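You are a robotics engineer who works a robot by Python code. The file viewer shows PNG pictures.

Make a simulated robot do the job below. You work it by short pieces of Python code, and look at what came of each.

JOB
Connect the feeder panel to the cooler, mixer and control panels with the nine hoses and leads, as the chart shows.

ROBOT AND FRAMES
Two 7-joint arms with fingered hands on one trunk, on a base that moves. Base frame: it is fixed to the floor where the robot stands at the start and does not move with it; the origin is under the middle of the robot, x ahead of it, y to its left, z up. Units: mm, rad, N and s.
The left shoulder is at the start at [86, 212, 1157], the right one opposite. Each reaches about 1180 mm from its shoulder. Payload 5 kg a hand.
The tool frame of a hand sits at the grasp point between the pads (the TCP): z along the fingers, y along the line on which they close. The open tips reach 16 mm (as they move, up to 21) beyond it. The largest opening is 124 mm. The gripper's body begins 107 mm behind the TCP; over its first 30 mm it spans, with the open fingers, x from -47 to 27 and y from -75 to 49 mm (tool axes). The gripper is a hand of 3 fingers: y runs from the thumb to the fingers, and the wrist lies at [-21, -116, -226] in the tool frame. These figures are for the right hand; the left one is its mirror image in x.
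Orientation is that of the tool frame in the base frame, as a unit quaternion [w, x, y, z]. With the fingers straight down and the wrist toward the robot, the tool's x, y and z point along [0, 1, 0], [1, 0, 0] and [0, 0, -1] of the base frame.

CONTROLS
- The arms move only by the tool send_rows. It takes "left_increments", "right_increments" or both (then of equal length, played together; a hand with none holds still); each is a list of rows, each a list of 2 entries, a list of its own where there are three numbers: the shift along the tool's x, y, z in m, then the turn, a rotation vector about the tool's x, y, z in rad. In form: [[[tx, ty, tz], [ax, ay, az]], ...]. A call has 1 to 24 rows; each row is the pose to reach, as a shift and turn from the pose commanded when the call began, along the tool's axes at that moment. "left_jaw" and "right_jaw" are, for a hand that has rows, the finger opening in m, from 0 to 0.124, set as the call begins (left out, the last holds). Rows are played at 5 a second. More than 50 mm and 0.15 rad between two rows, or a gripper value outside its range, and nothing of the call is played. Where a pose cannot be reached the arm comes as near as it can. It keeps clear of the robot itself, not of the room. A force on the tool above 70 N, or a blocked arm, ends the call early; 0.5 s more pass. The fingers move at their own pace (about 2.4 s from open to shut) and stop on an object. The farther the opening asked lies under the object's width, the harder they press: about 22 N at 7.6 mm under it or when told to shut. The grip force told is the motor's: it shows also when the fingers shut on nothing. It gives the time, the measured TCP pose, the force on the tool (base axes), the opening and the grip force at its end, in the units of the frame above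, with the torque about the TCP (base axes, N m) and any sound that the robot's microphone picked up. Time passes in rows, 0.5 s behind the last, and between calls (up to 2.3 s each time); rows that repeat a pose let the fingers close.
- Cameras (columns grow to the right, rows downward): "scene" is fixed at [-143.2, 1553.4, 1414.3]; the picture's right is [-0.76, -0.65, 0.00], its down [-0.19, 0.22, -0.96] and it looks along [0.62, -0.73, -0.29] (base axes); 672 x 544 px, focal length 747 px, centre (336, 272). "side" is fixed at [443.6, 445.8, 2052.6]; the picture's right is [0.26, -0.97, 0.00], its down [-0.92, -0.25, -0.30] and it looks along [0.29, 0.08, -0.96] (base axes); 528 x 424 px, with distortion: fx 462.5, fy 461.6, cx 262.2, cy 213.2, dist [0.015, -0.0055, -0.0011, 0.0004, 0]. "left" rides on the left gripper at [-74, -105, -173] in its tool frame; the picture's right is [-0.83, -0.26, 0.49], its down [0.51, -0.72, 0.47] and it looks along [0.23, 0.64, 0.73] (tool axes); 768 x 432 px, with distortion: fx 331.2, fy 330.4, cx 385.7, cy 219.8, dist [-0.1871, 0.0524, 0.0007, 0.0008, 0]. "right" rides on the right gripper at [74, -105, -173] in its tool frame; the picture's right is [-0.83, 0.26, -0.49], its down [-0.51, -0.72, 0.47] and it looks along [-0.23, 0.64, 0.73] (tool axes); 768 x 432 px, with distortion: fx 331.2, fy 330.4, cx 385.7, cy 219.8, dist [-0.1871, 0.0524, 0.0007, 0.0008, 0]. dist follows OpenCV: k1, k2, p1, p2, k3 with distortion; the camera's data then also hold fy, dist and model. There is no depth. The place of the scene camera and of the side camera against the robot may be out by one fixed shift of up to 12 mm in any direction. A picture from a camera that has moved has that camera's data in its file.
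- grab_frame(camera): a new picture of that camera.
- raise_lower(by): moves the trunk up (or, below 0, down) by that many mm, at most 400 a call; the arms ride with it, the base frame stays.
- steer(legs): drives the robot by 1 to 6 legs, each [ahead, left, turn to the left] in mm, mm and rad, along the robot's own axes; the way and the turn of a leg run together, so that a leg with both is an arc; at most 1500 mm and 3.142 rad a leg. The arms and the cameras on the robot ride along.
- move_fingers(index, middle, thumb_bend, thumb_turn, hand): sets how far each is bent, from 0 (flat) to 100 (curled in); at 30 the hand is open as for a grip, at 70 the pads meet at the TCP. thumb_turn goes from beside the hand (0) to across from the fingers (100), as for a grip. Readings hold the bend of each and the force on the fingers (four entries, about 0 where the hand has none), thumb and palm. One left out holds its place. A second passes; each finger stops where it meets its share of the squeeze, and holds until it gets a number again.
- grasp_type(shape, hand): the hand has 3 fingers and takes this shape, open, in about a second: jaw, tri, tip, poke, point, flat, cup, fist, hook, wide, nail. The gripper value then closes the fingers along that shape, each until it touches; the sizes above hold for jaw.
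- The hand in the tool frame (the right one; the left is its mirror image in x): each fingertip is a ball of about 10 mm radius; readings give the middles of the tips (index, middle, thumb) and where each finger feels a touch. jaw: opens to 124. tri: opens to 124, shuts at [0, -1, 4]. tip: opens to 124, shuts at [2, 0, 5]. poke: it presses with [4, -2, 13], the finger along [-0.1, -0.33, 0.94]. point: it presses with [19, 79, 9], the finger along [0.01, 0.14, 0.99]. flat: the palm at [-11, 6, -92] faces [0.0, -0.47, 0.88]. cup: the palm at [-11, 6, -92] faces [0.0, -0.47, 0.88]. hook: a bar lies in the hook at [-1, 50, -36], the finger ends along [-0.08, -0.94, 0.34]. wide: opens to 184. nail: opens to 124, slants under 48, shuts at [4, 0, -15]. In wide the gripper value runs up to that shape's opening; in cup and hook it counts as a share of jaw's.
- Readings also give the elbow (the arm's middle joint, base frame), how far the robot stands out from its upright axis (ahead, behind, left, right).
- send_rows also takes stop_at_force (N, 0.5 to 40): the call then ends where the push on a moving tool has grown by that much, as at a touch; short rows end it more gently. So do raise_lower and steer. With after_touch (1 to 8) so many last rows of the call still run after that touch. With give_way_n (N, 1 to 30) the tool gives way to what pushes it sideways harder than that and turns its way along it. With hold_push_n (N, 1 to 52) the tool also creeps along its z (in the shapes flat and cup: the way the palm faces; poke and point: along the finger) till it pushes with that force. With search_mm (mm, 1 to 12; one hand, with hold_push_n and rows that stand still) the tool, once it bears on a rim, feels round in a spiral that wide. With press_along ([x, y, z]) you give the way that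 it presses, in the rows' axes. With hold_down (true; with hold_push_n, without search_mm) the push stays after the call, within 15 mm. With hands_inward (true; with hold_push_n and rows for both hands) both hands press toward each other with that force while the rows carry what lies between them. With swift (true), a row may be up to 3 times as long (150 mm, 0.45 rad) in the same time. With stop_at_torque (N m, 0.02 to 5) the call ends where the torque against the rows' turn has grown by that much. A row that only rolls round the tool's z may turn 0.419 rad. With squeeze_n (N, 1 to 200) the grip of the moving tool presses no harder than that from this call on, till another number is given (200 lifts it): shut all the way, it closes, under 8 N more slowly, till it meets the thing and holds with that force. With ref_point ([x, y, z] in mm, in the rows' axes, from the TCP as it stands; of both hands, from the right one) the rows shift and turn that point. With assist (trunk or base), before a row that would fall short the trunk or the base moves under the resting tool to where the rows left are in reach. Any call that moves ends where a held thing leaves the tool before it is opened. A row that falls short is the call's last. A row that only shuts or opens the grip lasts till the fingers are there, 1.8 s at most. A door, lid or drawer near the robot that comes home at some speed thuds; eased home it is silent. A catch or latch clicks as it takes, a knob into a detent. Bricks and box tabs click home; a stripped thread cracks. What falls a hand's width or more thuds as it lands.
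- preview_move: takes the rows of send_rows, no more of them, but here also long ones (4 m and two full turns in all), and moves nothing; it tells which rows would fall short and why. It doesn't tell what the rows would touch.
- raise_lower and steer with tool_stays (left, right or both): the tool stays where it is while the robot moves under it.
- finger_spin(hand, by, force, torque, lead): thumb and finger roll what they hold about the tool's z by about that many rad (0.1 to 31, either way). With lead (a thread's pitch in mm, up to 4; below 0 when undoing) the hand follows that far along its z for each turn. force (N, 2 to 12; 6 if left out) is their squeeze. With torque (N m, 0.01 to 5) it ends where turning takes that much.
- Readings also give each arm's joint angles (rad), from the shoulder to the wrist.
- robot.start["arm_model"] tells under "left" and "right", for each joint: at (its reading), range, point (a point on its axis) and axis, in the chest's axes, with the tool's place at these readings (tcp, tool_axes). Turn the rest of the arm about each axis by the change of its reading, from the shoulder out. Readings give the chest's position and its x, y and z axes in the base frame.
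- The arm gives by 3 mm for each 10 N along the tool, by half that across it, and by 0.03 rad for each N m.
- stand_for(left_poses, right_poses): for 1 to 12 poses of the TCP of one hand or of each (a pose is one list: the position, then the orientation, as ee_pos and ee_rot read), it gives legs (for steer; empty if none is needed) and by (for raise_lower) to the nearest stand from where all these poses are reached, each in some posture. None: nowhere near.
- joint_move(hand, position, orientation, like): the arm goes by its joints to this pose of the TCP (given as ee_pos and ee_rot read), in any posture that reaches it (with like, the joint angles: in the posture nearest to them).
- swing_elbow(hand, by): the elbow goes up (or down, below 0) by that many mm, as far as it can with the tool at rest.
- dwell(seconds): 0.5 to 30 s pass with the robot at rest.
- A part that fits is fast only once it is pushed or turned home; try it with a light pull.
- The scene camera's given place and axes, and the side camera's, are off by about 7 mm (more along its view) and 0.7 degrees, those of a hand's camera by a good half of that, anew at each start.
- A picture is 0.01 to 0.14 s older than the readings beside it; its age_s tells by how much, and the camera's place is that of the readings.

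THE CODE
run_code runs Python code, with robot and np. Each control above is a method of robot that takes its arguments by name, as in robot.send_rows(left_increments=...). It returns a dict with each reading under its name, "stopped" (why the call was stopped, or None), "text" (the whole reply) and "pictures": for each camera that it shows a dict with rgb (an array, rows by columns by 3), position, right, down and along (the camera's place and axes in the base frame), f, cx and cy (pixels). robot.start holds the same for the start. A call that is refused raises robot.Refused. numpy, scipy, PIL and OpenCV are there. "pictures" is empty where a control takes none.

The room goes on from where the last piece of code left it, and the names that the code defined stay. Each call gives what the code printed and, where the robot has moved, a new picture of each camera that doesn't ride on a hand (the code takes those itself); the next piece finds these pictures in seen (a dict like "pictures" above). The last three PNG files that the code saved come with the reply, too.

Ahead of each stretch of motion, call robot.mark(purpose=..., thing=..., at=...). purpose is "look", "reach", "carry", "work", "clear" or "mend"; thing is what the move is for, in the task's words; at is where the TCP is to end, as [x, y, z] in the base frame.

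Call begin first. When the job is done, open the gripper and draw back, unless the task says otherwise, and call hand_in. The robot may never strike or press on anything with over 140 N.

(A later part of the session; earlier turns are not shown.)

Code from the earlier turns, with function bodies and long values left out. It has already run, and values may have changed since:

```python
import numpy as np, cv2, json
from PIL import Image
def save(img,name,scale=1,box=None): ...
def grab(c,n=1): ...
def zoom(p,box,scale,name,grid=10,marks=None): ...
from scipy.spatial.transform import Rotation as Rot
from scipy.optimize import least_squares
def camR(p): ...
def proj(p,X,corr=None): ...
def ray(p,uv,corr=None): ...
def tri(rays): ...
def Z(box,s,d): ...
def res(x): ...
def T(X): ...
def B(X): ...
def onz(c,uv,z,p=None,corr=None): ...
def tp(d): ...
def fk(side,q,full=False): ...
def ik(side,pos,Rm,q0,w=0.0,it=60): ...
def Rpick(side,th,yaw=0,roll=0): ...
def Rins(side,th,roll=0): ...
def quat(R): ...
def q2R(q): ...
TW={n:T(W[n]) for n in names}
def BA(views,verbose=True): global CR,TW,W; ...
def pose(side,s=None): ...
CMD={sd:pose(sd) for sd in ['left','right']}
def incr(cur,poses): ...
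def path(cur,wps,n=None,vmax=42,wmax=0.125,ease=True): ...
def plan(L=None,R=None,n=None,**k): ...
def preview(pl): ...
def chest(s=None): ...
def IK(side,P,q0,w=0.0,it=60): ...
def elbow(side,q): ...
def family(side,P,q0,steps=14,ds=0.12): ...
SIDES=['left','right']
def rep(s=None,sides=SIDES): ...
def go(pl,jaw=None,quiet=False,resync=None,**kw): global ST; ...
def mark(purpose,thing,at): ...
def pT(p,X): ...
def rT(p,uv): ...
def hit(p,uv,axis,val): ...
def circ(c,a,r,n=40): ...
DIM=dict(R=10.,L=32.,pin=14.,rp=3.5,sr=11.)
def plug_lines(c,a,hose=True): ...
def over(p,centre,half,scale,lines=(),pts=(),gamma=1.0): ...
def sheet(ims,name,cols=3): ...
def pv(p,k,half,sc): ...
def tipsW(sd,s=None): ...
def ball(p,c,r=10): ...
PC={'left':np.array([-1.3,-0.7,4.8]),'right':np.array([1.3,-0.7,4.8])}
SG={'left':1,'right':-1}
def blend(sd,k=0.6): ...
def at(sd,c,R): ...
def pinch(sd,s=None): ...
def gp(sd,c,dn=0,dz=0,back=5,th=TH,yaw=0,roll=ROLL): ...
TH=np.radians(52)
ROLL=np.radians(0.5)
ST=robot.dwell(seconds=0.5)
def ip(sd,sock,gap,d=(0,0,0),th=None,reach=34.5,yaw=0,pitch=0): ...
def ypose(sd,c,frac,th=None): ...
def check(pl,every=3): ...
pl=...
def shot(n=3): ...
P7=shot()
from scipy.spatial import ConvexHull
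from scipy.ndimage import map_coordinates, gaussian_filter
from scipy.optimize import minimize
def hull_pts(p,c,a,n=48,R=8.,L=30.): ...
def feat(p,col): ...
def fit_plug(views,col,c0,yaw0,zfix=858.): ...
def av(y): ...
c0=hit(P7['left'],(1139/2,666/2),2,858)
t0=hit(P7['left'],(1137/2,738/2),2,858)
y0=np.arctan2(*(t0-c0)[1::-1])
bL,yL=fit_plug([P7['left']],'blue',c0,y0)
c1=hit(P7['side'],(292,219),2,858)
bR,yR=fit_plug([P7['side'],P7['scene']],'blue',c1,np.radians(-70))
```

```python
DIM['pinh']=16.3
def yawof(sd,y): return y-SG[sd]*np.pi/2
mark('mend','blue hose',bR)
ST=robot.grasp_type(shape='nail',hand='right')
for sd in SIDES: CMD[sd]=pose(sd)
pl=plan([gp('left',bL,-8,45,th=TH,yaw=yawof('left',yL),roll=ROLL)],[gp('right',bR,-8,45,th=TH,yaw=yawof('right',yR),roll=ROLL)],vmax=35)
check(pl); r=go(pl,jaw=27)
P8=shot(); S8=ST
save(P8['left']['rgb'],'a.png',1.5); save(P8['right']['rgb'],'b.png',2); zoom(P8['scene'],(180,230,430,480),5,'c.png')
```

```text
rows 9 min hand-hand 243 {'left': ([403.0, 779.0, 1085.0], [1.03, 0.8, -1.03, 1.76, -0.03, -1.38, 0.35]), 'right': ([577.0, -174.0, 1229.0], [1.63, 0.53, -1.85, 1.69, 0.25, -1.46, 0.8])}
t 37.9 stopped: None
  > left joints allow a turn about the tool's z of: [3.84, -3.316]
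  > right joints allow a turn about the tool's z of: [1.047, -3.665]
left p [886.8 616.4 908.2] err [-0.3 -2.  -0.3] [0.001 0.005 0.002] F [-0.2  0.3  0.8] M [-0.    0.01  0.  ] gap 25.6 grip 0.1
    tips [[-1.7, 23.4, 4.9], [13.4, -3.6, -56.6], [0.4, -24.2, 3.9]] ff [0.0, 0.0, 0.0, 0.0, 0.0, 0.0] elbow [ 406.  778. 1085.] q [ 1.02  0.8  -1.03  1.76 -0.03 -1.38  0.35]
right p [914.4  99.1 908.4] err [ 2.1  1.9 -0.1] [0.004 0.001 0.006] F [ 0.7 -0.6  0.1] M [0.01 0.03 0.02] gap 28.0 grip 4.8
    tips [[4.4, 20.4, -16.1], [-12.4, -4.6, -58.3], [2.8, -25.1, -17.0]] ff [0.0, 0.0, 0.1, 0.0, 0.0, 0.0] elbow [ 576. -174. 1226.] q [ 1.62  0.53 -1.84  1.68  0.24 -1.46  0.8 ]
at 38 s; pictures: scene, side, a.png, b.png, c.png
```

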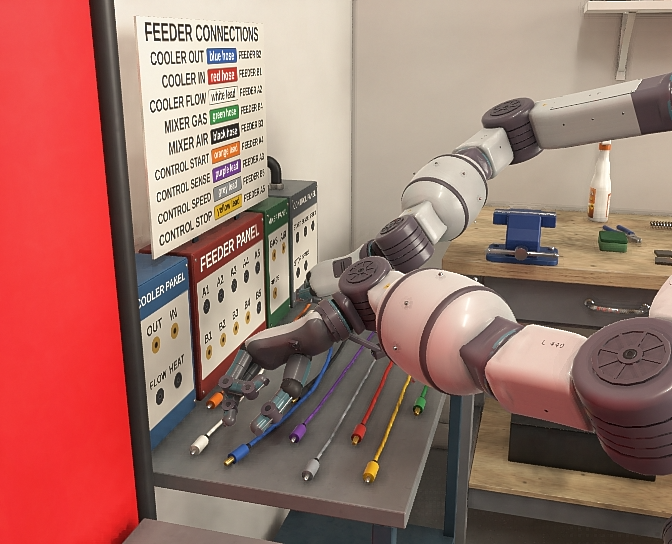

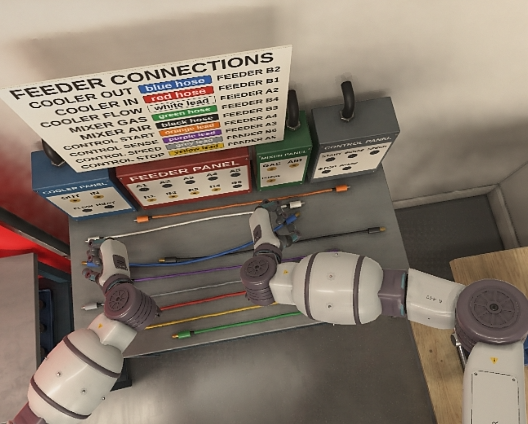

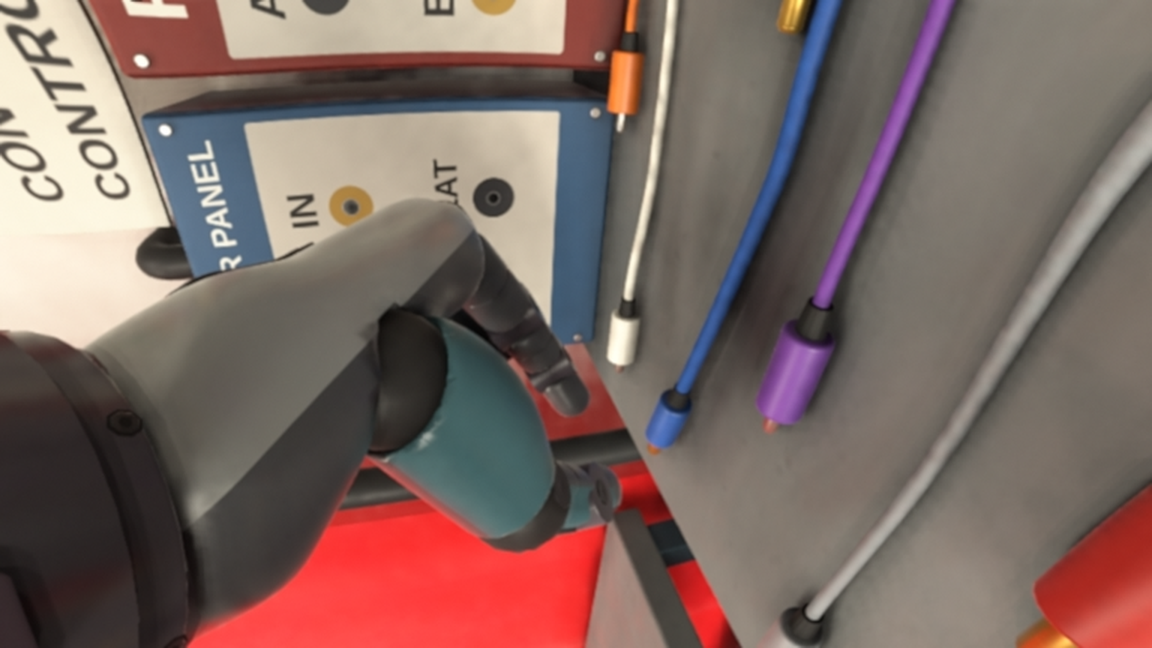

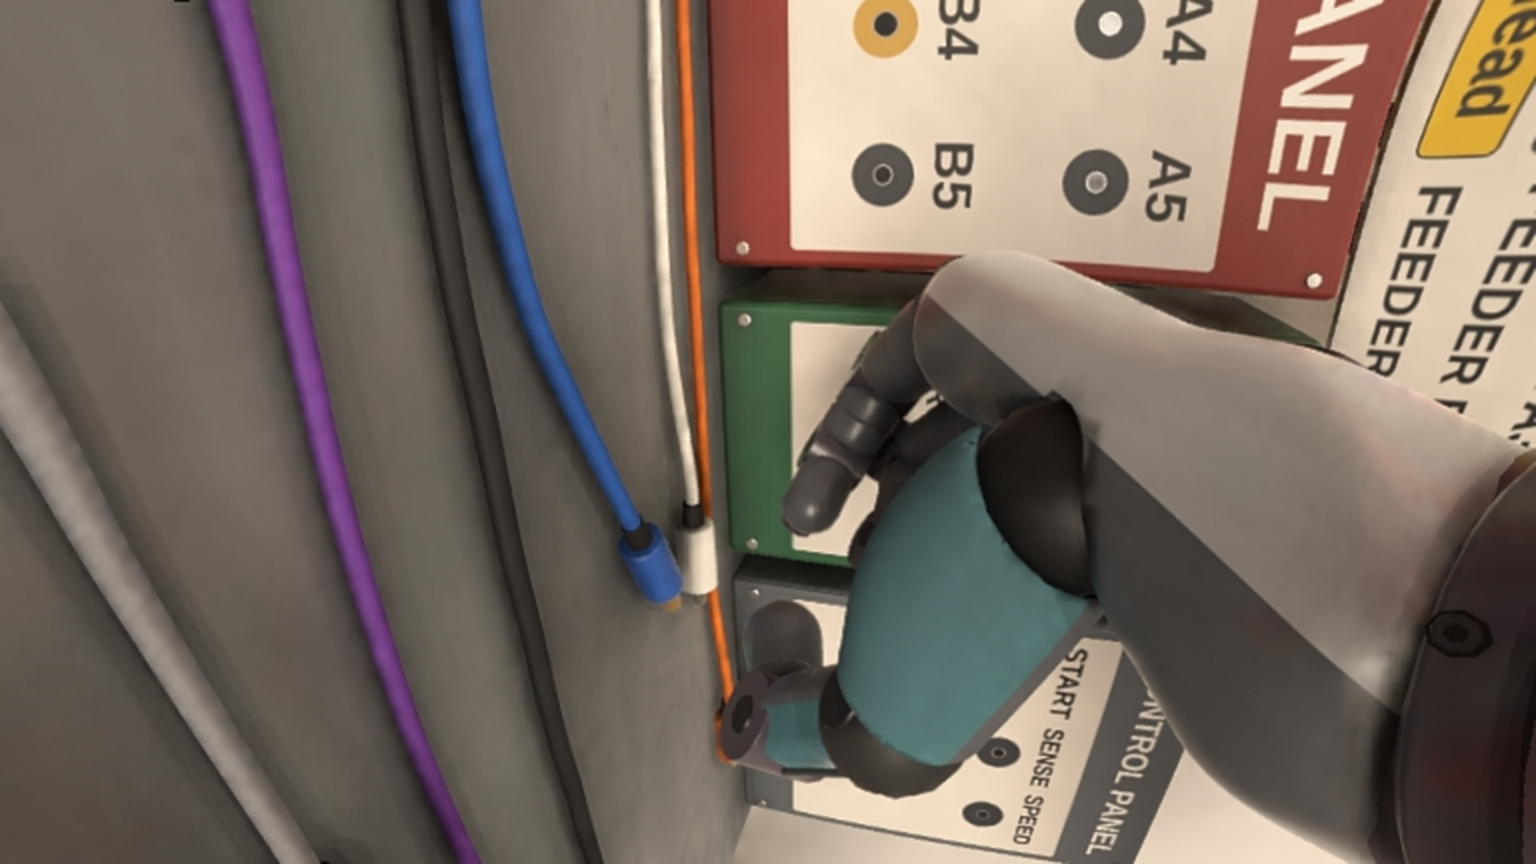

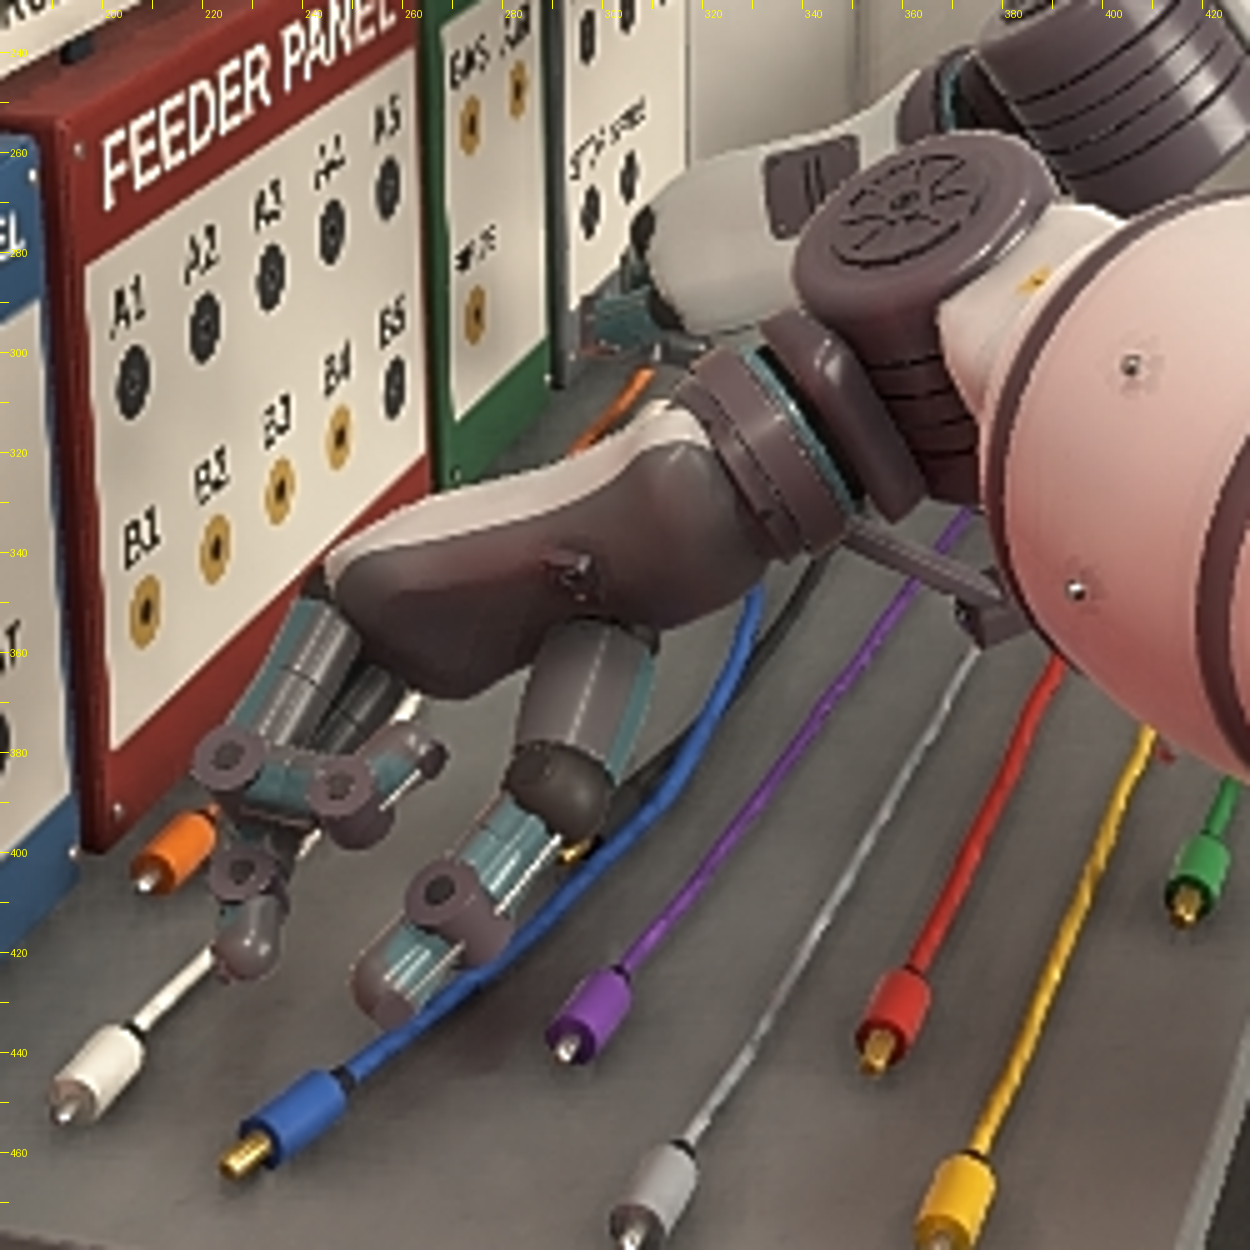

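```python
bL,yL=fit_plug([P8['left'],P7['left']],'blue',bL,yL); bR,yR=fit_plug([P8['right'],P7['side']],'blue',bR,yR); print(bL,np.degrees(yL),bR,np.degrees(yR))
PC['right']=np.array([3.6,-2.0,-16.5])
for sd in SIDES: blend(sd,0.5)
kL=dict(th=TH,yaw=yawof('left',yL),roll=np.radians(1.5)); kR=dict(th=TH,yaw=yawof('right',yR),roll=np.radians(1.5))
go(plan([gp('left',bL,0,15,**kL),gp('left',bL,0,1,**kL)],[gp('right',bR,0,20,**kR),gp('right',bR,0,6,**kR)],vmax=18))
go(plan(None,[gp('right',bR,0,-3,**kR)],n=4,ease=False),stop_at_force=2.5)
print(ST.get('left_touch'), ST.get('right_touch'),pinch('left'),pinch('right'),tipsW('right').round(1))
P9=shot(); S9=ST
sheet([over(P9[sd],c,50,7,plug_lines(c,av(y)),gamma=0.7) for sd,c,y in (('left',bL,yL),('right',bR,yR))],'a.png')
```

```text
[894.833 624.021 858.   ] 75.08079537945193 [922.434  92.869 858.   ] -65.36022912603707
t 39.4 stopped: None
  > left joints allow a turn about the tool's z of: [3.84, -3.142]
  > right joints allow a turn about the tool's z of: [2.793, -3.665]
left p [893.4 616.6 864.7] err [0.  0.5 0.2] [ 0.002  0.003 -0.007] F [0.3 0.1 0.7] M [-0.03 -0.02  0.01] gap 25.6 grip 0.1
    tips [[-1.7, 23.4, 4.9], [13.4, -3.6, -56.6], [0.4, -24.2, 3.9]] ff [0.0, 0.0, 0.0, 0.1, 0.0, 0.0] elbow [ 397.  772. 1071.] q [ 0.98  0.78 -1.04  1.69 -0.1  -1.29  0.39]
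right p [928.1  85.5 858.2] err [-0.6  1.  -0. ] [-0.    -0.    -0.002] F [-0.7  0.2 -1.1] M [-0.   -0.01  0.01] gap 28.5 grip 0.1
    tips [[3.7, 24.3, -15.4], [-12.6, -3.7, -56.8], [2.8, -25.1, -17.0]] ff [0.0, 0.0, 0.0, 0.0, 0.0, 0.1] elbow [ 571. -171. 1206.] q [ 1.57  0.52 -1.88  1.6   0.17 -1.36  0.85]
t 40.7 stopped: stopped in row 4 (right hand): the force on the tool changed by as much as was asked; the commanded pose now lies on the row's line, as far along as the tool got
  > right joints allow a turn about the tool's z of: [2.793, -3.665]
  > stopped in row 4 (right hand): the force on the tool changed by as much as was asked; the commanded pose now lies on the row's line, as far along as the tool got
right p [927.3  84.4 854.8] err [-1.4 -0.   5.6] [-0.001 -0.002  0.001] F [ 0.2 -0.4  2.3] M [-0.01  0.03 -0.03] gap 27.0 grip 0.1
    tips [[4.0, 23.4, -14.5], [-12.6, -3.7, -56.8], [2.7, -24.0, -15.7]] ff [0.1, 0.0, 0.1, 0.0, 1.7, 0.0] elbow [ 575. -171. 1203.] q [ 1.56  0.52 -1.88  1.6   0.16 -1.36  0.85]
None [None, None, [9.9, -16.3, -5.4]] [893.171 619.965 860.405] [918.9    97.364 862.036] [[942.6 106.8 861.2]
 [907.3 116.1 899.5]
 [899.4  87.1 861.6]]
at 41 s; pictures: scene, side, a.png
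```

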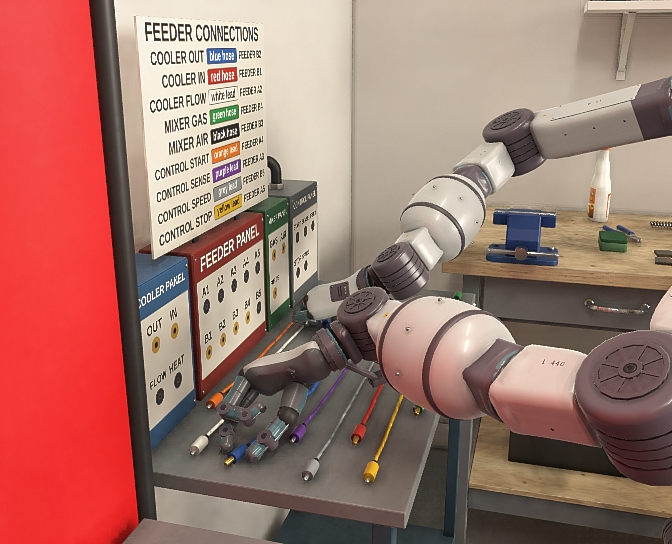

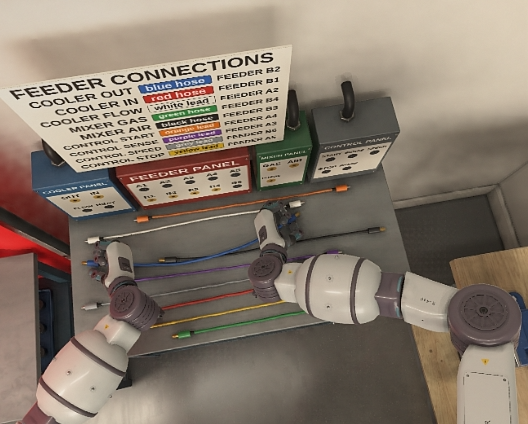

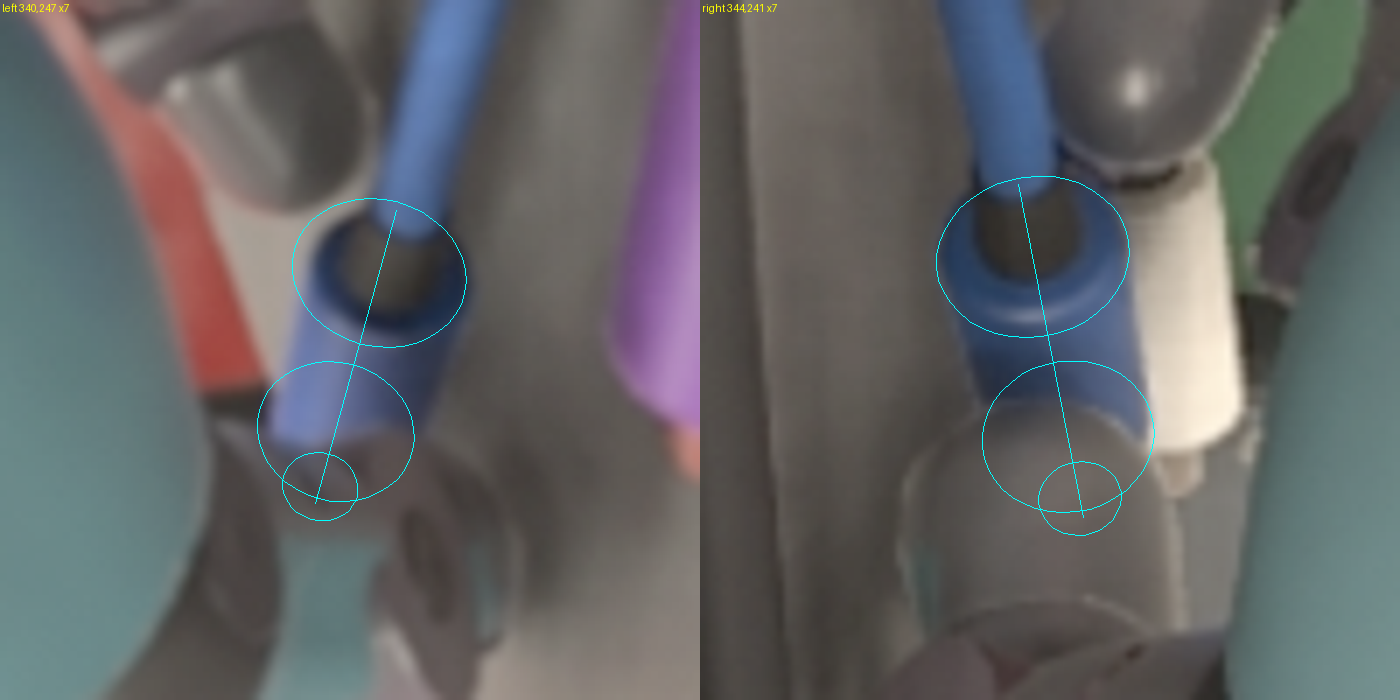

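```python
mark('mend','blue hose',CMD['left'][0]+[0,0,25])
def still(n,sides=SIDES): return {sd:[CMD[sd]]*n for sd in sides}
def shift(sd,d): return (CMD[sd][0]+np.array(d,float),CMD[sd][1])
CMD['right']=pose('right')
go(still(5),jaw=0,squeeze_n=8); print(ST.get('left_touch'), ST.get('right_touch'))
def hcrop(p,sd,half=45,sc=5,box=None):
    cx,cy={'left':(385,295),'right':(387,295)}[sd]
    img=(255*(p['rgb']/255.)**0.7).astype(np.uint8)
    return Image.fromarray(img).crop((cx-half,cy-half,cx+half,cy+half)).resize((2*half*sc,2*half*sc),Image.BICUBIC)
seq=[{c:grab(c,1) for c in ['left','right','scene']}]
go(plan([shift('left',[0,-2,25])],[shift('right',[0,2,25])],n=3,ease=False)); print(ST.get('left_touch'), ST.get('right_touch'))
seq.append({c:grab(c,1) for c in ['left','right','scene']})
ST=robot.dwell(seconds=2.0); rep(); print(ST.get('left_touch'), ST.get('right_touch'))
seq.append({c:grab(c,1) for c in ['left','right','scene']})
sheet([hcrop(s[sd],sd) for sd in SIDES for s in seq],'a.png')
sheet([over(s['scene'],pinch('left')-[0,0,10],35,7) for s in seq],'b.png')
```

```text
t 43.1 stopped: None
  > left joints allow a turn about the tool's z of: [3.84, -3.142]
  > right joints allow a turn about the tool's z of: [2.793, -3.665]
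left p [894.2 616.1 865.6] err [ 0.9 -0.   1.1] [ 0.004  0.003 -0.005] F [-0.9  0.5  1.2] M [ 0.04 -0.01 -0.01] gap 8.4 grip 8.1
    tips [[-3.4, 12.3, 5.9], [12.5, -3.6, -70.1], [-0.3, -17.3, 3.0]] ff [8.8, 0.0, 0.0, 0.0, 7.4, 0.1] elbow [ 397.  772. 1071.] q [ 0.98  0.78 -1.04  1.69 -0.1  -1.29  0.39]
right p [927.1  84.3 855. ] err [-0.2 -0.1  0.2] [ 0.002 -0.002 -0.001] F [ 1.2 -0.2  4.5] M [ 0.06 -0.05 -0.01] gap 8.9 grip 8.0
    tips [[6.1, 13.0, -13.6], [-12.8, -4.0, -69.8], [3.9, -16.9, -16.8]] ff [9.7, 0.0, 0.0, 0.0, 6.6, 0.1] elbow [ 571. -172. 1202.] q [ 1.56  0.52 -1.88  1.6   0.16 -1.36  0.85]
[[-2.1, 7.0, 7.5], None, [-1.6, -8.9, 4.8]] [[6.2, 5.8, -10.5], None, [5.5, -9.3, -15.3]]
t 44.2 stopped: None
  > left joints allow a turn about the tool's z of: [3.84, -3.142]
  > right joints allow a turn about the tool's z of: [1.222, -3.665]
left p [894.7 613.8 889.7] err [ 1.4 -0.3  0.2] [ 0.001  0.005 -0.006] F [ 0.8  0.2 -0.1] M [-0.    0.07  0.  ] gap 6.7 grip 3.8
    tips [[-3.4, 12.3, 5.9], [13.1, -4.3, -66.4], [-1.0, -16.6, 4.0]] ff [4.0, 0.1, 0.0, 0.0, 4.0, 0.0] elbow [ 404.  774. 1075.] q [ 1.    0.78 -1.03  1.72 -0.07 -1.32  0.36]
right p [927.9  87.5 879.7] err [ 0.6  1.  -0.1] [0. 0. 0.] F [ 0.1 -0.2 -0.5] M [-0.    0.01  0.05] gap 7.4 grip 4.4
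    tips [[6.1, 13.0, -13.6], [-13.1, -4.3, -67.4], [2.7, -17.0, -16.0]] ff [4.6, 0.0, 0.1, 0.0, 4.4, 0.0] elbow [ 574. -177. 1212.] q [ 1.58  0.53 -1.86  1.63  0.18 -1.38  0.82]
[[-2.9, 6.0, 6.2], None, [-1.5, -8.8, 5.4]] [[6.3, 6.1, -14.0], None, [5.5, -9.2, -15.4]]
t 46.2 stopped: None
left p [895.  613.8 889.7] err [ 1.6 -0.3  0.2] [ 0.001  0.005 -0.006] F [-0.8  0.2 -0.6] M [-0.03 -0.03 -0.01] gap 6.7 grip 3.6
    tips [[-3.4, 12.3, 5.9], [13.1, -4.3, -66.4], [-1.0, -16.6, 4.0]] ff [4.1, 0.1, 0.0, 0.1, 4.1, 0.0] elbow [ 404.  774. 1075.] q [ 1.    0.78 -1.03  1.72 -0.07 -1.32  0.36]
right p [927.9  87.8 879.6] err [ 0.6  1.3 -0.2] [ 0.002 -0.002 -0.001] F [-0.4  0.6  0.1] M [ 0.01 -0.02 -0.03] gap 7.4 grip 3.7
    tips [[6.1, 13.0, -13.6], [-13.1, -4.3, -67.4], [2.7, -17.0, -16.0]] ff [4.7, 0.0, 0.0, 0.0, 4.4, 0.0] elbow [ 573. -179. 1212.] q [ 1.58  0.53 -1.86  1.63  0.18 -1.38  0.82]
[[-2.6, 5.7, 6.0], None, [-2.4, -9.7, 5.4]] [[6.3, 5.8, -13.4], None, [4.5, -9.0, -14.5]]
at 46 s; pictures: scene, side, a.png, b.png
```

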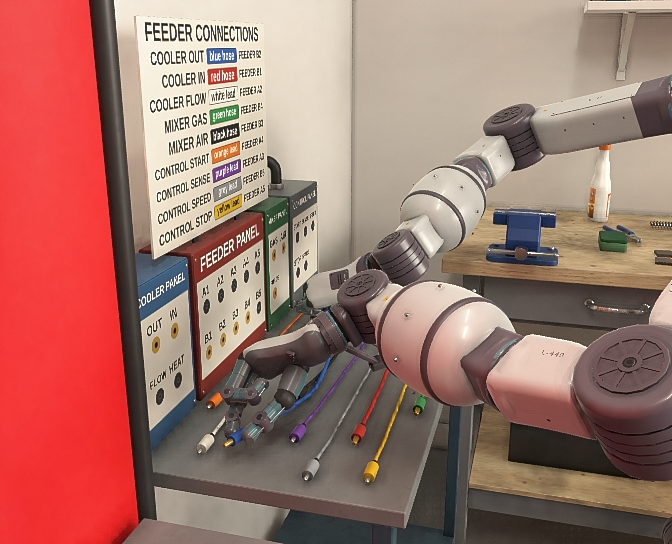

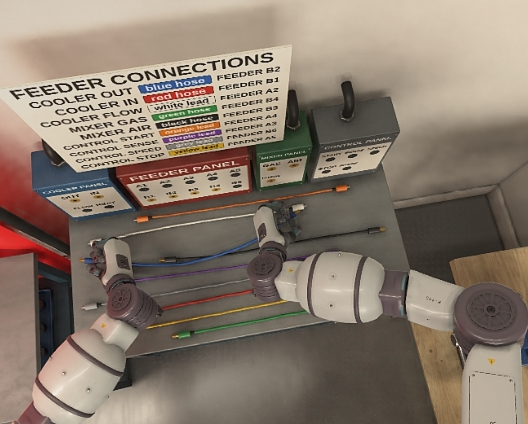

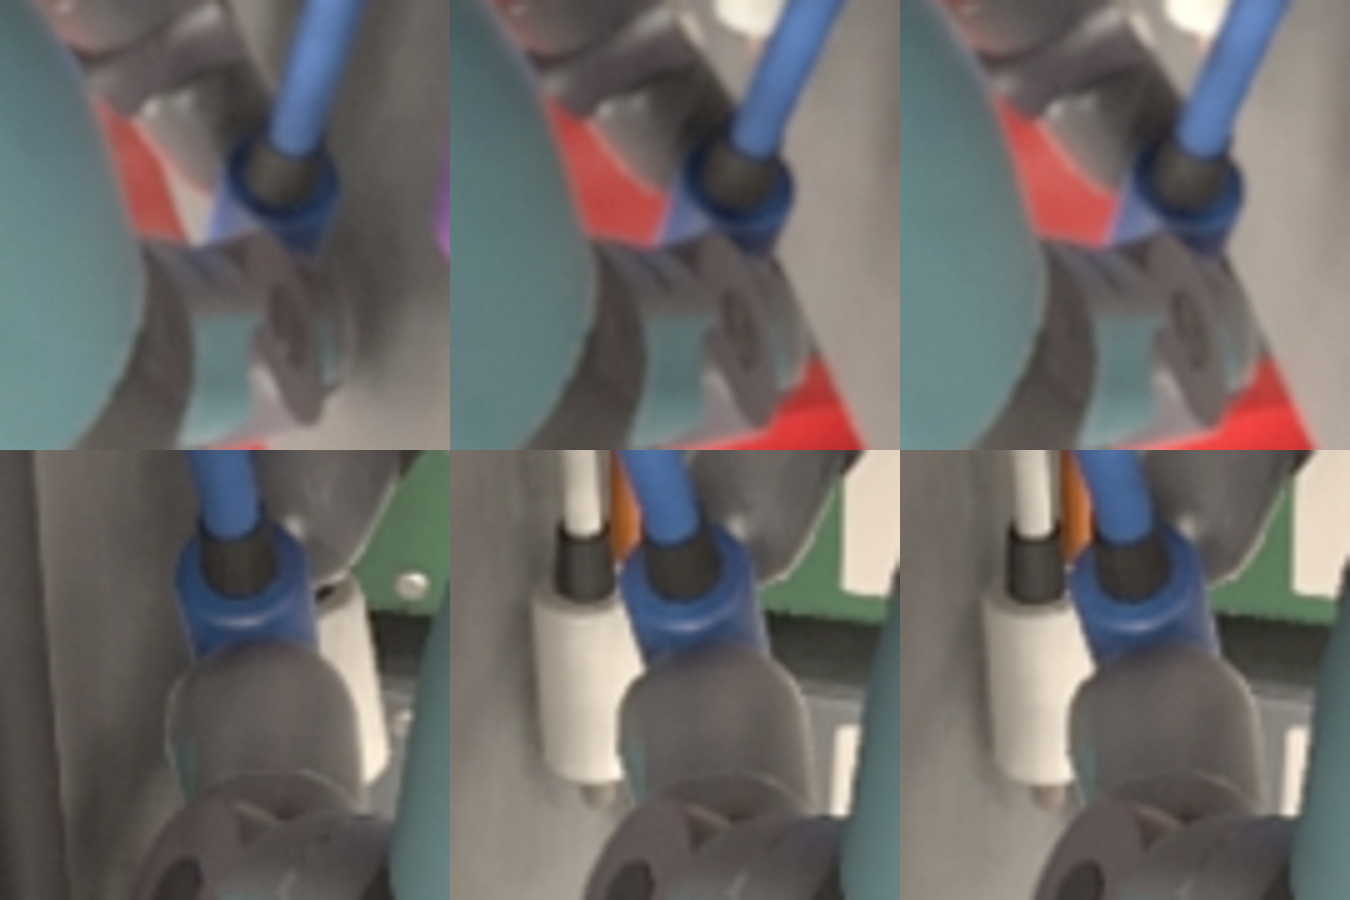

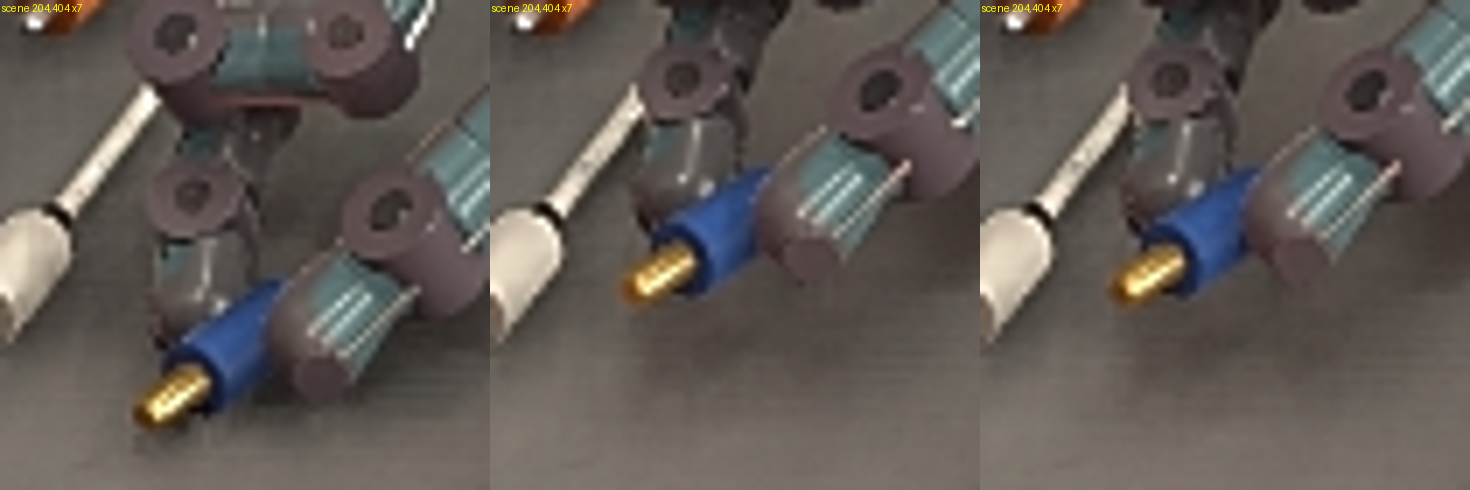

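```python
def reg(a,b,box):
    A=cv2.cvtColor(a,cv2.COLOR_RGB2GRAY).astype(np.float32); Bm=cv2.cvtColor(b,cv2.COLOR_RGB2GRAY).astype(np.float32)
    x0,y0,x1,y1=box; yy,xx=np.mgrid[y0:y1,x0:x1]
    fa=np.stack([gaussian_filter(a[...,k].astype(float),0.6) for k in range(3)]); fb=np.stack([gaussian_filter(b[...,k].astype(float),0.6) for k in range(3)])
    def f(d): return np.concatenate([(map_coordinates(fb[k],[yy+d[1],xx+d[0]],order=3)*d[2]-fa[k,y0:y1,x0:x1]).ravel() for k in range(3)])
    return least_squares(f,[0,0,1],diff_step=None).x[:2].round(2)
for i in (0,1):
    print('left',reg(seq[i]['left']['rgb'],seq[i+1]['left']['rgb'],(387,278,406,296)),'thumb',reg(seq[i]['left']['rgb'],seq[i+1]['left']['rgb'],(375,305,402,330)))
    print('right',reg(seq[i]['right']['rgb'],seq[i+1]['right']['rgb'],(380,267,402,286)),'thumb',reg(seq[i]['right']['rgb'],seq[i+1]['right']['rgb'],(380,305,402,335)))
print(ST['text'])
```

```text
left [0.77 0.45] thumb [0.43 0.69]
right [-0.86  0.68] thumb [0.57 0.59]
left [-0.19 -0.05] thumb [-0.03  0.  ]
right [ 0.07 -0.04] thumb [0.04 0.1 ]
t: 46.2
left_ee_pos: [558.3, 930.6, 889.7]
left_ee_rot: [-0.328, 0.578, 0.688, 0.291]
left_wrist_force: [-0.8, -0.1, -0.6]
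left_mean force: [0.16, 0.14, -0.38]
left_wrist_torque: [-0.01, -0.04, -0.01]
left_finger_gap: 6.7
left_grasp_force: 3.6
left_shape: tip
left_bend: [65.0, 98.0, 66.0, 100.0]
left_finger forces: [4.1, 0.1, 0.0, 0.1, 4.1, 0.0]
left_fingertips: [[-3.4, 12.3, 5.9], [13.1, -4.3, -66.4], [-1.0, -16.6, 4.0]]
left_touch: [[-2.6, 5.7, 6.0], -, [-2.4, -9.7, 5.4]]
left_joint angles: [1.0, 0.784, -1.028, 1.724, -0.072, -1.325, 0.36]
left_elbow: [45.0, 872.1, 1075.0]
right_ee_pos: [807.2, 466.0, 879.6]
right_ee_rot: [0.416, 0.319, 0.84, -0.14]
right_wrist_force: [-0.6, 0.4, 0.1]
right_mean force: [0.26, 0.0, -0.39]
right_wrist_torque: [0.02, -0.01, -0.03]
right_finger_gap: 7.4
right_grasp_force: 3.7
right_shape: nail
right_bend: [74.0, 98.0, 50.0, 100.0]
right_finger forces: [4.7, 0.0, 0.0, 0.0, 4.4, 0.0]
right_fingertips: [[6.1, 13.0, -13.6], [-13.1, -4.3, -67.4], [2.7, -17.0, -16.0]]
right_touch: [[6.3, 5.8, -13.4], -, [4.5, -9.0, -14.5]]
right_joint angles: [1.585, 0.531, -1.861, 1.632, 0.183, -1.384, 0.817]
right_elbow: [595.4, 75.8, 1211.6]
trunk travel left (down, up): [-521.0, 43.0]
robot x, y, heading: [5.4, 269.0, 0.44]
stands out: [856.0, 260.0, 623.0, 513.0]
chest position: [21.6, 276.9, 1339.9]
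chest axes: [[0.8685, 0.4106, -0.2776], [-0.4274, 0.9041, 0.0], [0.251, 0.1186, 0.9607]]
at 46 s; pictures: none, as the robot has not moved
```

```python
def gr(): return {c:grab(c,1) for c in ['left','right','scene']}
def tch(): print('touch',ST.get('left_touch'), ST.get('right_touch'))
go(still(2),jaw=0,squeeze_n=14); tch()
seq=[seq[-1],gr()]
ST=robot.dwell(seconds=1.0); rep(); tch(); seq.append(gr())
def creep(seq):
    for i in range(len(seq)-1):
        print('left',reg(seq[i]['left']['rgb'],seq[i+1]['left']['rgb'],(387,278,406,296)),'thumb',reg(seq[i]['left']['rgb'],seq[i+1]['left']['rgb'],(375,305,402,330)),
          '| right',reg(seq[i]['right']['rgb'],seq[i+1]['right']['rgb'],(380,267,402,286)),'thumb',reg(seq[i]['right']['rgb'],seq[i+1]['right']['rgb'],(380,305,402,335)))
creep(seq)
sheet([hcrop(s[sd],sd) for sd in SIDES for s in seq],'a.png')
sheet([over(s['scene'],pinch('left')-[0,0,10],35,7) for s in seq],'b.png')
```

```text
t 46.9 stopped: None
  > left joints allow a turn about the tool's z of: [3.84, -3.142]
  > right joints allow a turn about the tool's z of: [1.222, -3.665]
left p [895.  613.8 889.7] err [ 1.6 -0.3  0.2] [ 0.001  0.005 -0.006] F [-0.4  0.7 -0.6] M [ 0.   -0.01 -0.02] gap 8.2 grip 6.7
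    tips [[-2.7, 13.0, 5.4], [12.2, -2.3, -69.4], [-1.1, -17.8, 4.5]] ff [6.6, 0.1, 0.1, 0.0, 6.4, 0.0] elbow [ 404.  774. 1075.] q [ 1.    0.78 -1.03  1.72 -0.07 -1.32  0.36]
right p [927.9  87.8 879.6] err [ 0.6  1.3 -0.2] [ 0.002 -0.002 -0.001] F [ 0.4  0.  -0.2] M [ 0.02 -0.01 -0.04] gap 7.8 grip 7.0
    tips [[6.1, 13.0, -13.6], [-13.0, -3.2, -69.9], [2.7, -17.0, -16.0]] ff [6.1, 0.0, 0.0, 0.0, 5.9, 0.0] elbow [ 573. -179. 1212.] q [ 1.58  0.53 -1.86  1.63  0.18 -1.38  0.82]
touch [[-2.6, 6.1, 6.2], None, [-3.1, -9.1, 6.1]] [[5.2, 5.4, -14.5], None, [5.1, -8.7, -14.7]]
t 48.0 stopped: None
left p [895.  613.8 889.6] err [ 1.6 -0.3  0.1] [ 0.001  0.005 -0.006] F [0.  0.3 0.4] M [ 0.04 -0.01  0.03] gap 8.2 grip 6.2
    tips [[-2.7, 13.0, 5.4], [13.5, -3.4, -70.8], [-1.1, -17.8, 4.5]] ff [6.5, 0.0, 0.0, 0.0, 6.4, 0.1] elbow [ 404.  774. 1075.] q [ 1.    0.78 -1.03  1.72 -0.07 -1.32  0.36]
right p [927.9  87.8 879.5] err [ 0.6  1.3 -0.3] [ 0.002 -0.002 -0.001] F [ 0.   0.3 -0.2] M [ 0.01 -0.04  0.02] gap 7.5 grip 6.8
    tips [[6.1, 13.0, -13.6], [-13.0, -3.2, -69.9], [2.7, -17.0, -16.0]] ff [6.1, 0.0, 0.0, 0.0, 6.0, 0.0] elbow [ 573. -179. 1212.] q [ 1.58  0.53 -1.86  1.63  0.18 -1.38  0.82]
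touch [[-3.0, 5.7, 5.9], None, [-3.2, -8.6, 5.8]] [[4.5, 4.8, -14.4], None, [4.6, -9.5, -14.9]]
left [ 0.6  -0.93] thumb [ 0.89 -1.57] | right [0.01 0.04] thumb [-0.35 -0.25]
left [0.07 0.04] thumb [ 0.03 -0.01] | right [-0.05 -0.04] thumb [0.04 0.  ]
at 48 s; pictures: scene, side, a.png, b.png
```

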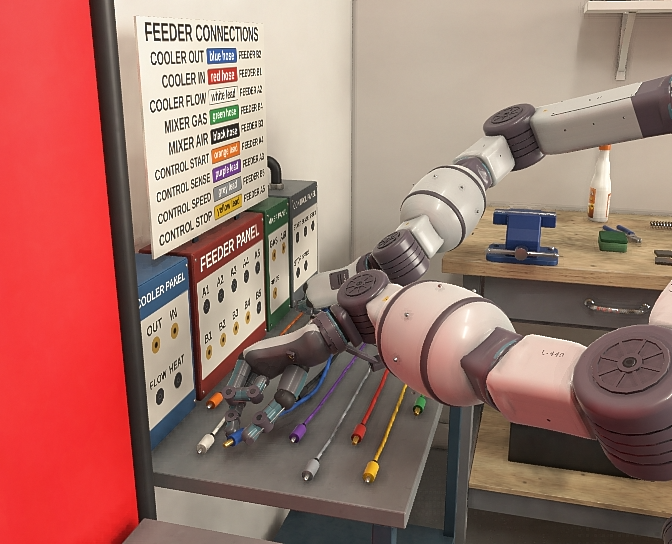

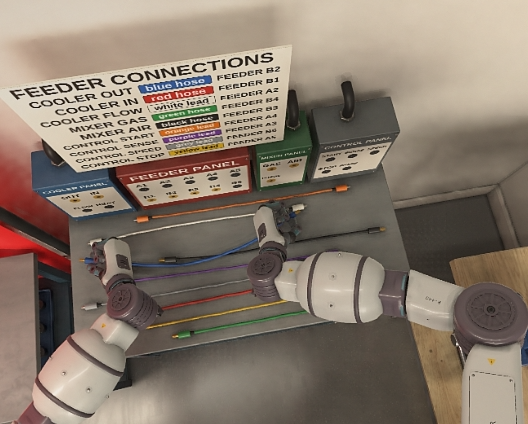

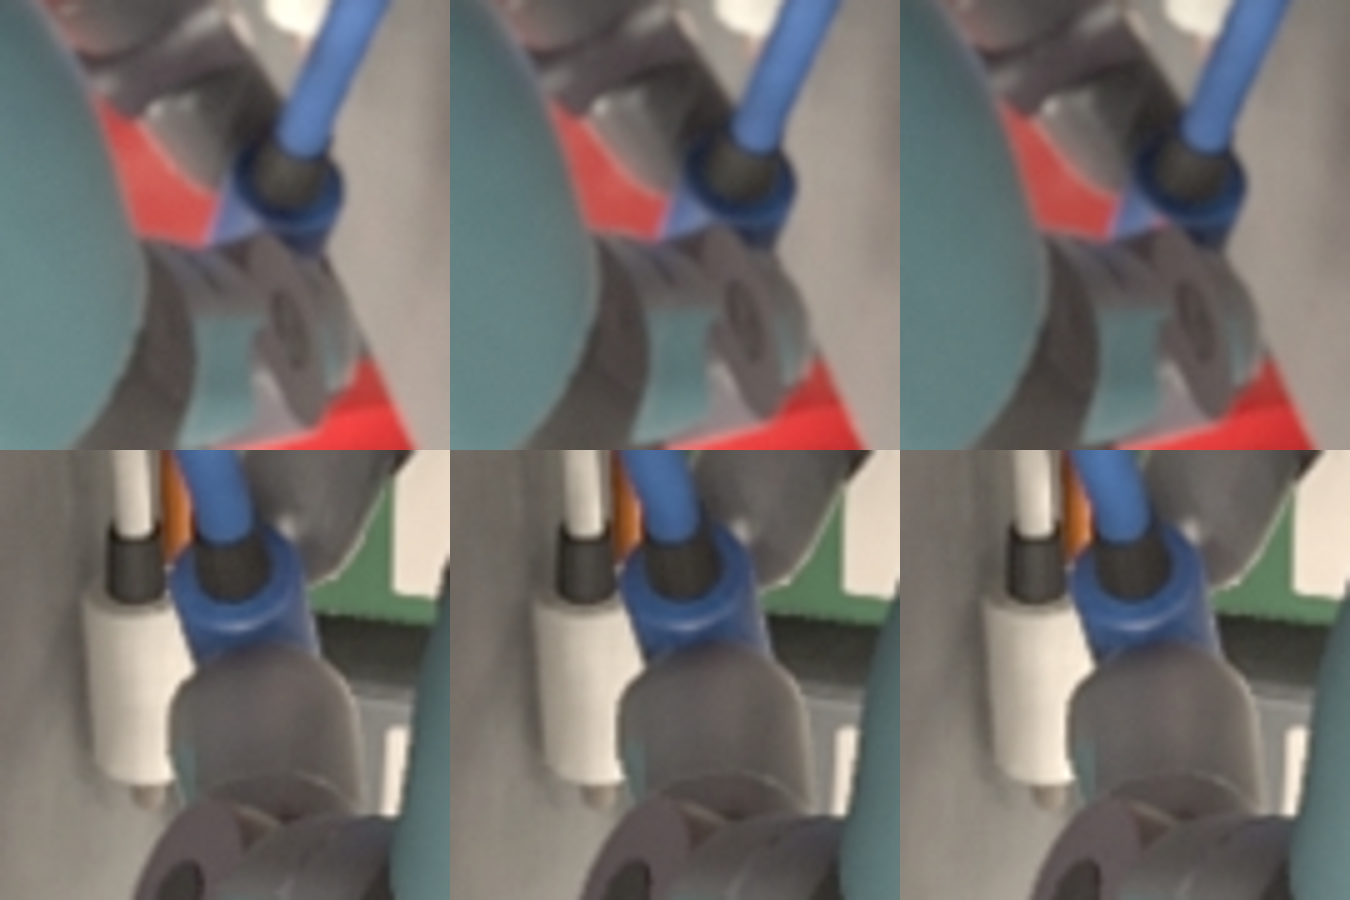

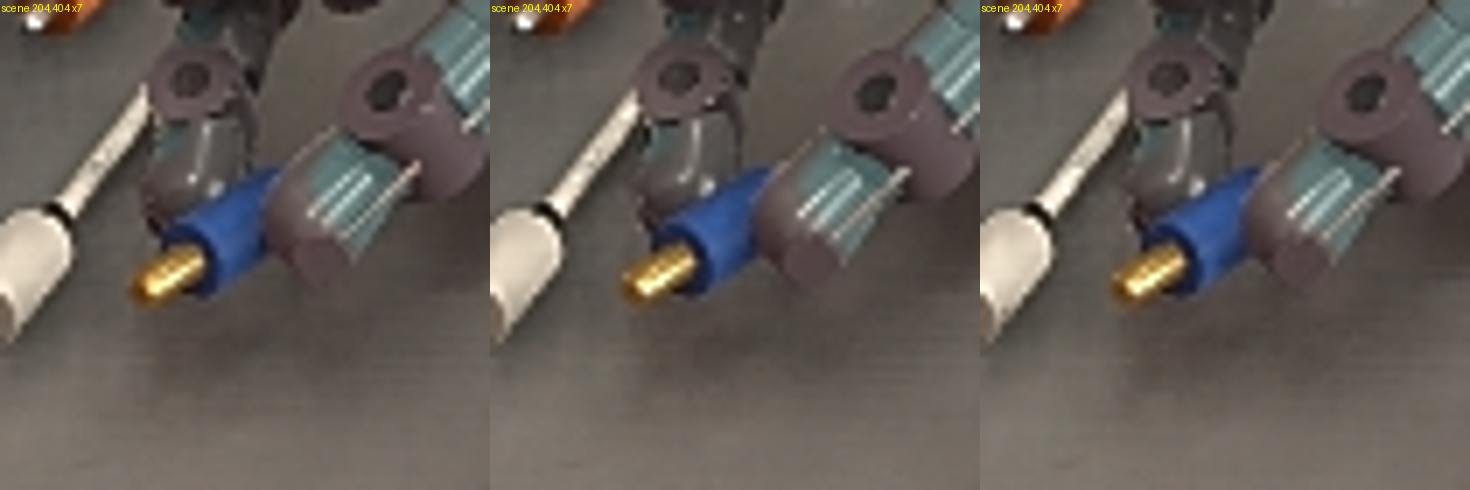

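```python
ROLL=np.radians(1.5)
mark('carry','blue hose',ip('left','OUT',25)[0])
pl=plan([ypose('left',[915,612,935],0.62)],[ypose('right',[920,205,910],0.62)],vmax=25,wmax=0.09)
check(pl); go(pl); tch(); seq=[seq[-1],gr()]; creep(seq)
sheet([hcrop(s[sd],sd) for sd in SIDES for s in seq],'a.png',2)
over(seq[-1]['scene'],pinch('left')-[0,0,10],100,5).save('b.png')
```

```text
rows 11 min hand-hand 264 {'left': ([349.0, 861.0, 1172.0], [1.12, 1.07, -1.15, 1.8, 0.32, -0.58, -0.08]), 'right': ([577.0, -180.0, 1242.0], [1.66, 0.54, -1.92, 1.71, 0.09, -0.97, 0.65])}
t 50.7 stopped: None
  > left joints allow a turn about the tool's z of: [3.84, -4.538]
  > right joints allow a turn about the tool's z of: [3.491, -3.84]
left p [913.7 610.2 938.9] err [ 0.9  0.3 -0.1] [ 0.005  0.002 -0.001] F [ 0.  -0.1 -0.2] M [0.01 0.   0.01] gap 7.3 grip 13.8
    tips [[-4.1, 13.4, 5.8], [13.5, -3.4, -70.8], [0.4, -16.3, 3.3]] ff [13.5, 0.0, 0.0, 0.0, 12.6, 0.0] elbow [ 354.  859. 1175.] q [ 1.12  1.07 -1.15  1.8   0.32 -0.58 -0.08]
right p [934.8 198.7 903.1] err [1.  0.4 0.4] [0.002 0.006 0.002] F [-0.3 -0.6  0.7] M [ 0.01 -0.04 -0.01] gap 7.5 grip 6.5
    tips [[6.1, 13.0, -13.6], [-13.0, -3.2, -69.9], [2.7, -17.0, -16.0]] ff [6.1, 0.0, 0.1, 0.1, 6.1, 0.0] elbow [ 580. -177. 1243.] q [ 1.67  0.54 -1.94  1.71  0.09 -0.96  0.66]
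touch [[-4.6, 5.6, 6.7], None, [-2.9, -8.7, 5.5]] [[4.9, 5.2, -13.7], None, [5.2, -9.2, -14.2]]
left [ 0.63 -1.06] thumb [-0.97  4.41] | right [-0.89 -0.56] thumb [0.13 0.42]
at 51 s; pictures: scene, side, a.png, b.png
```

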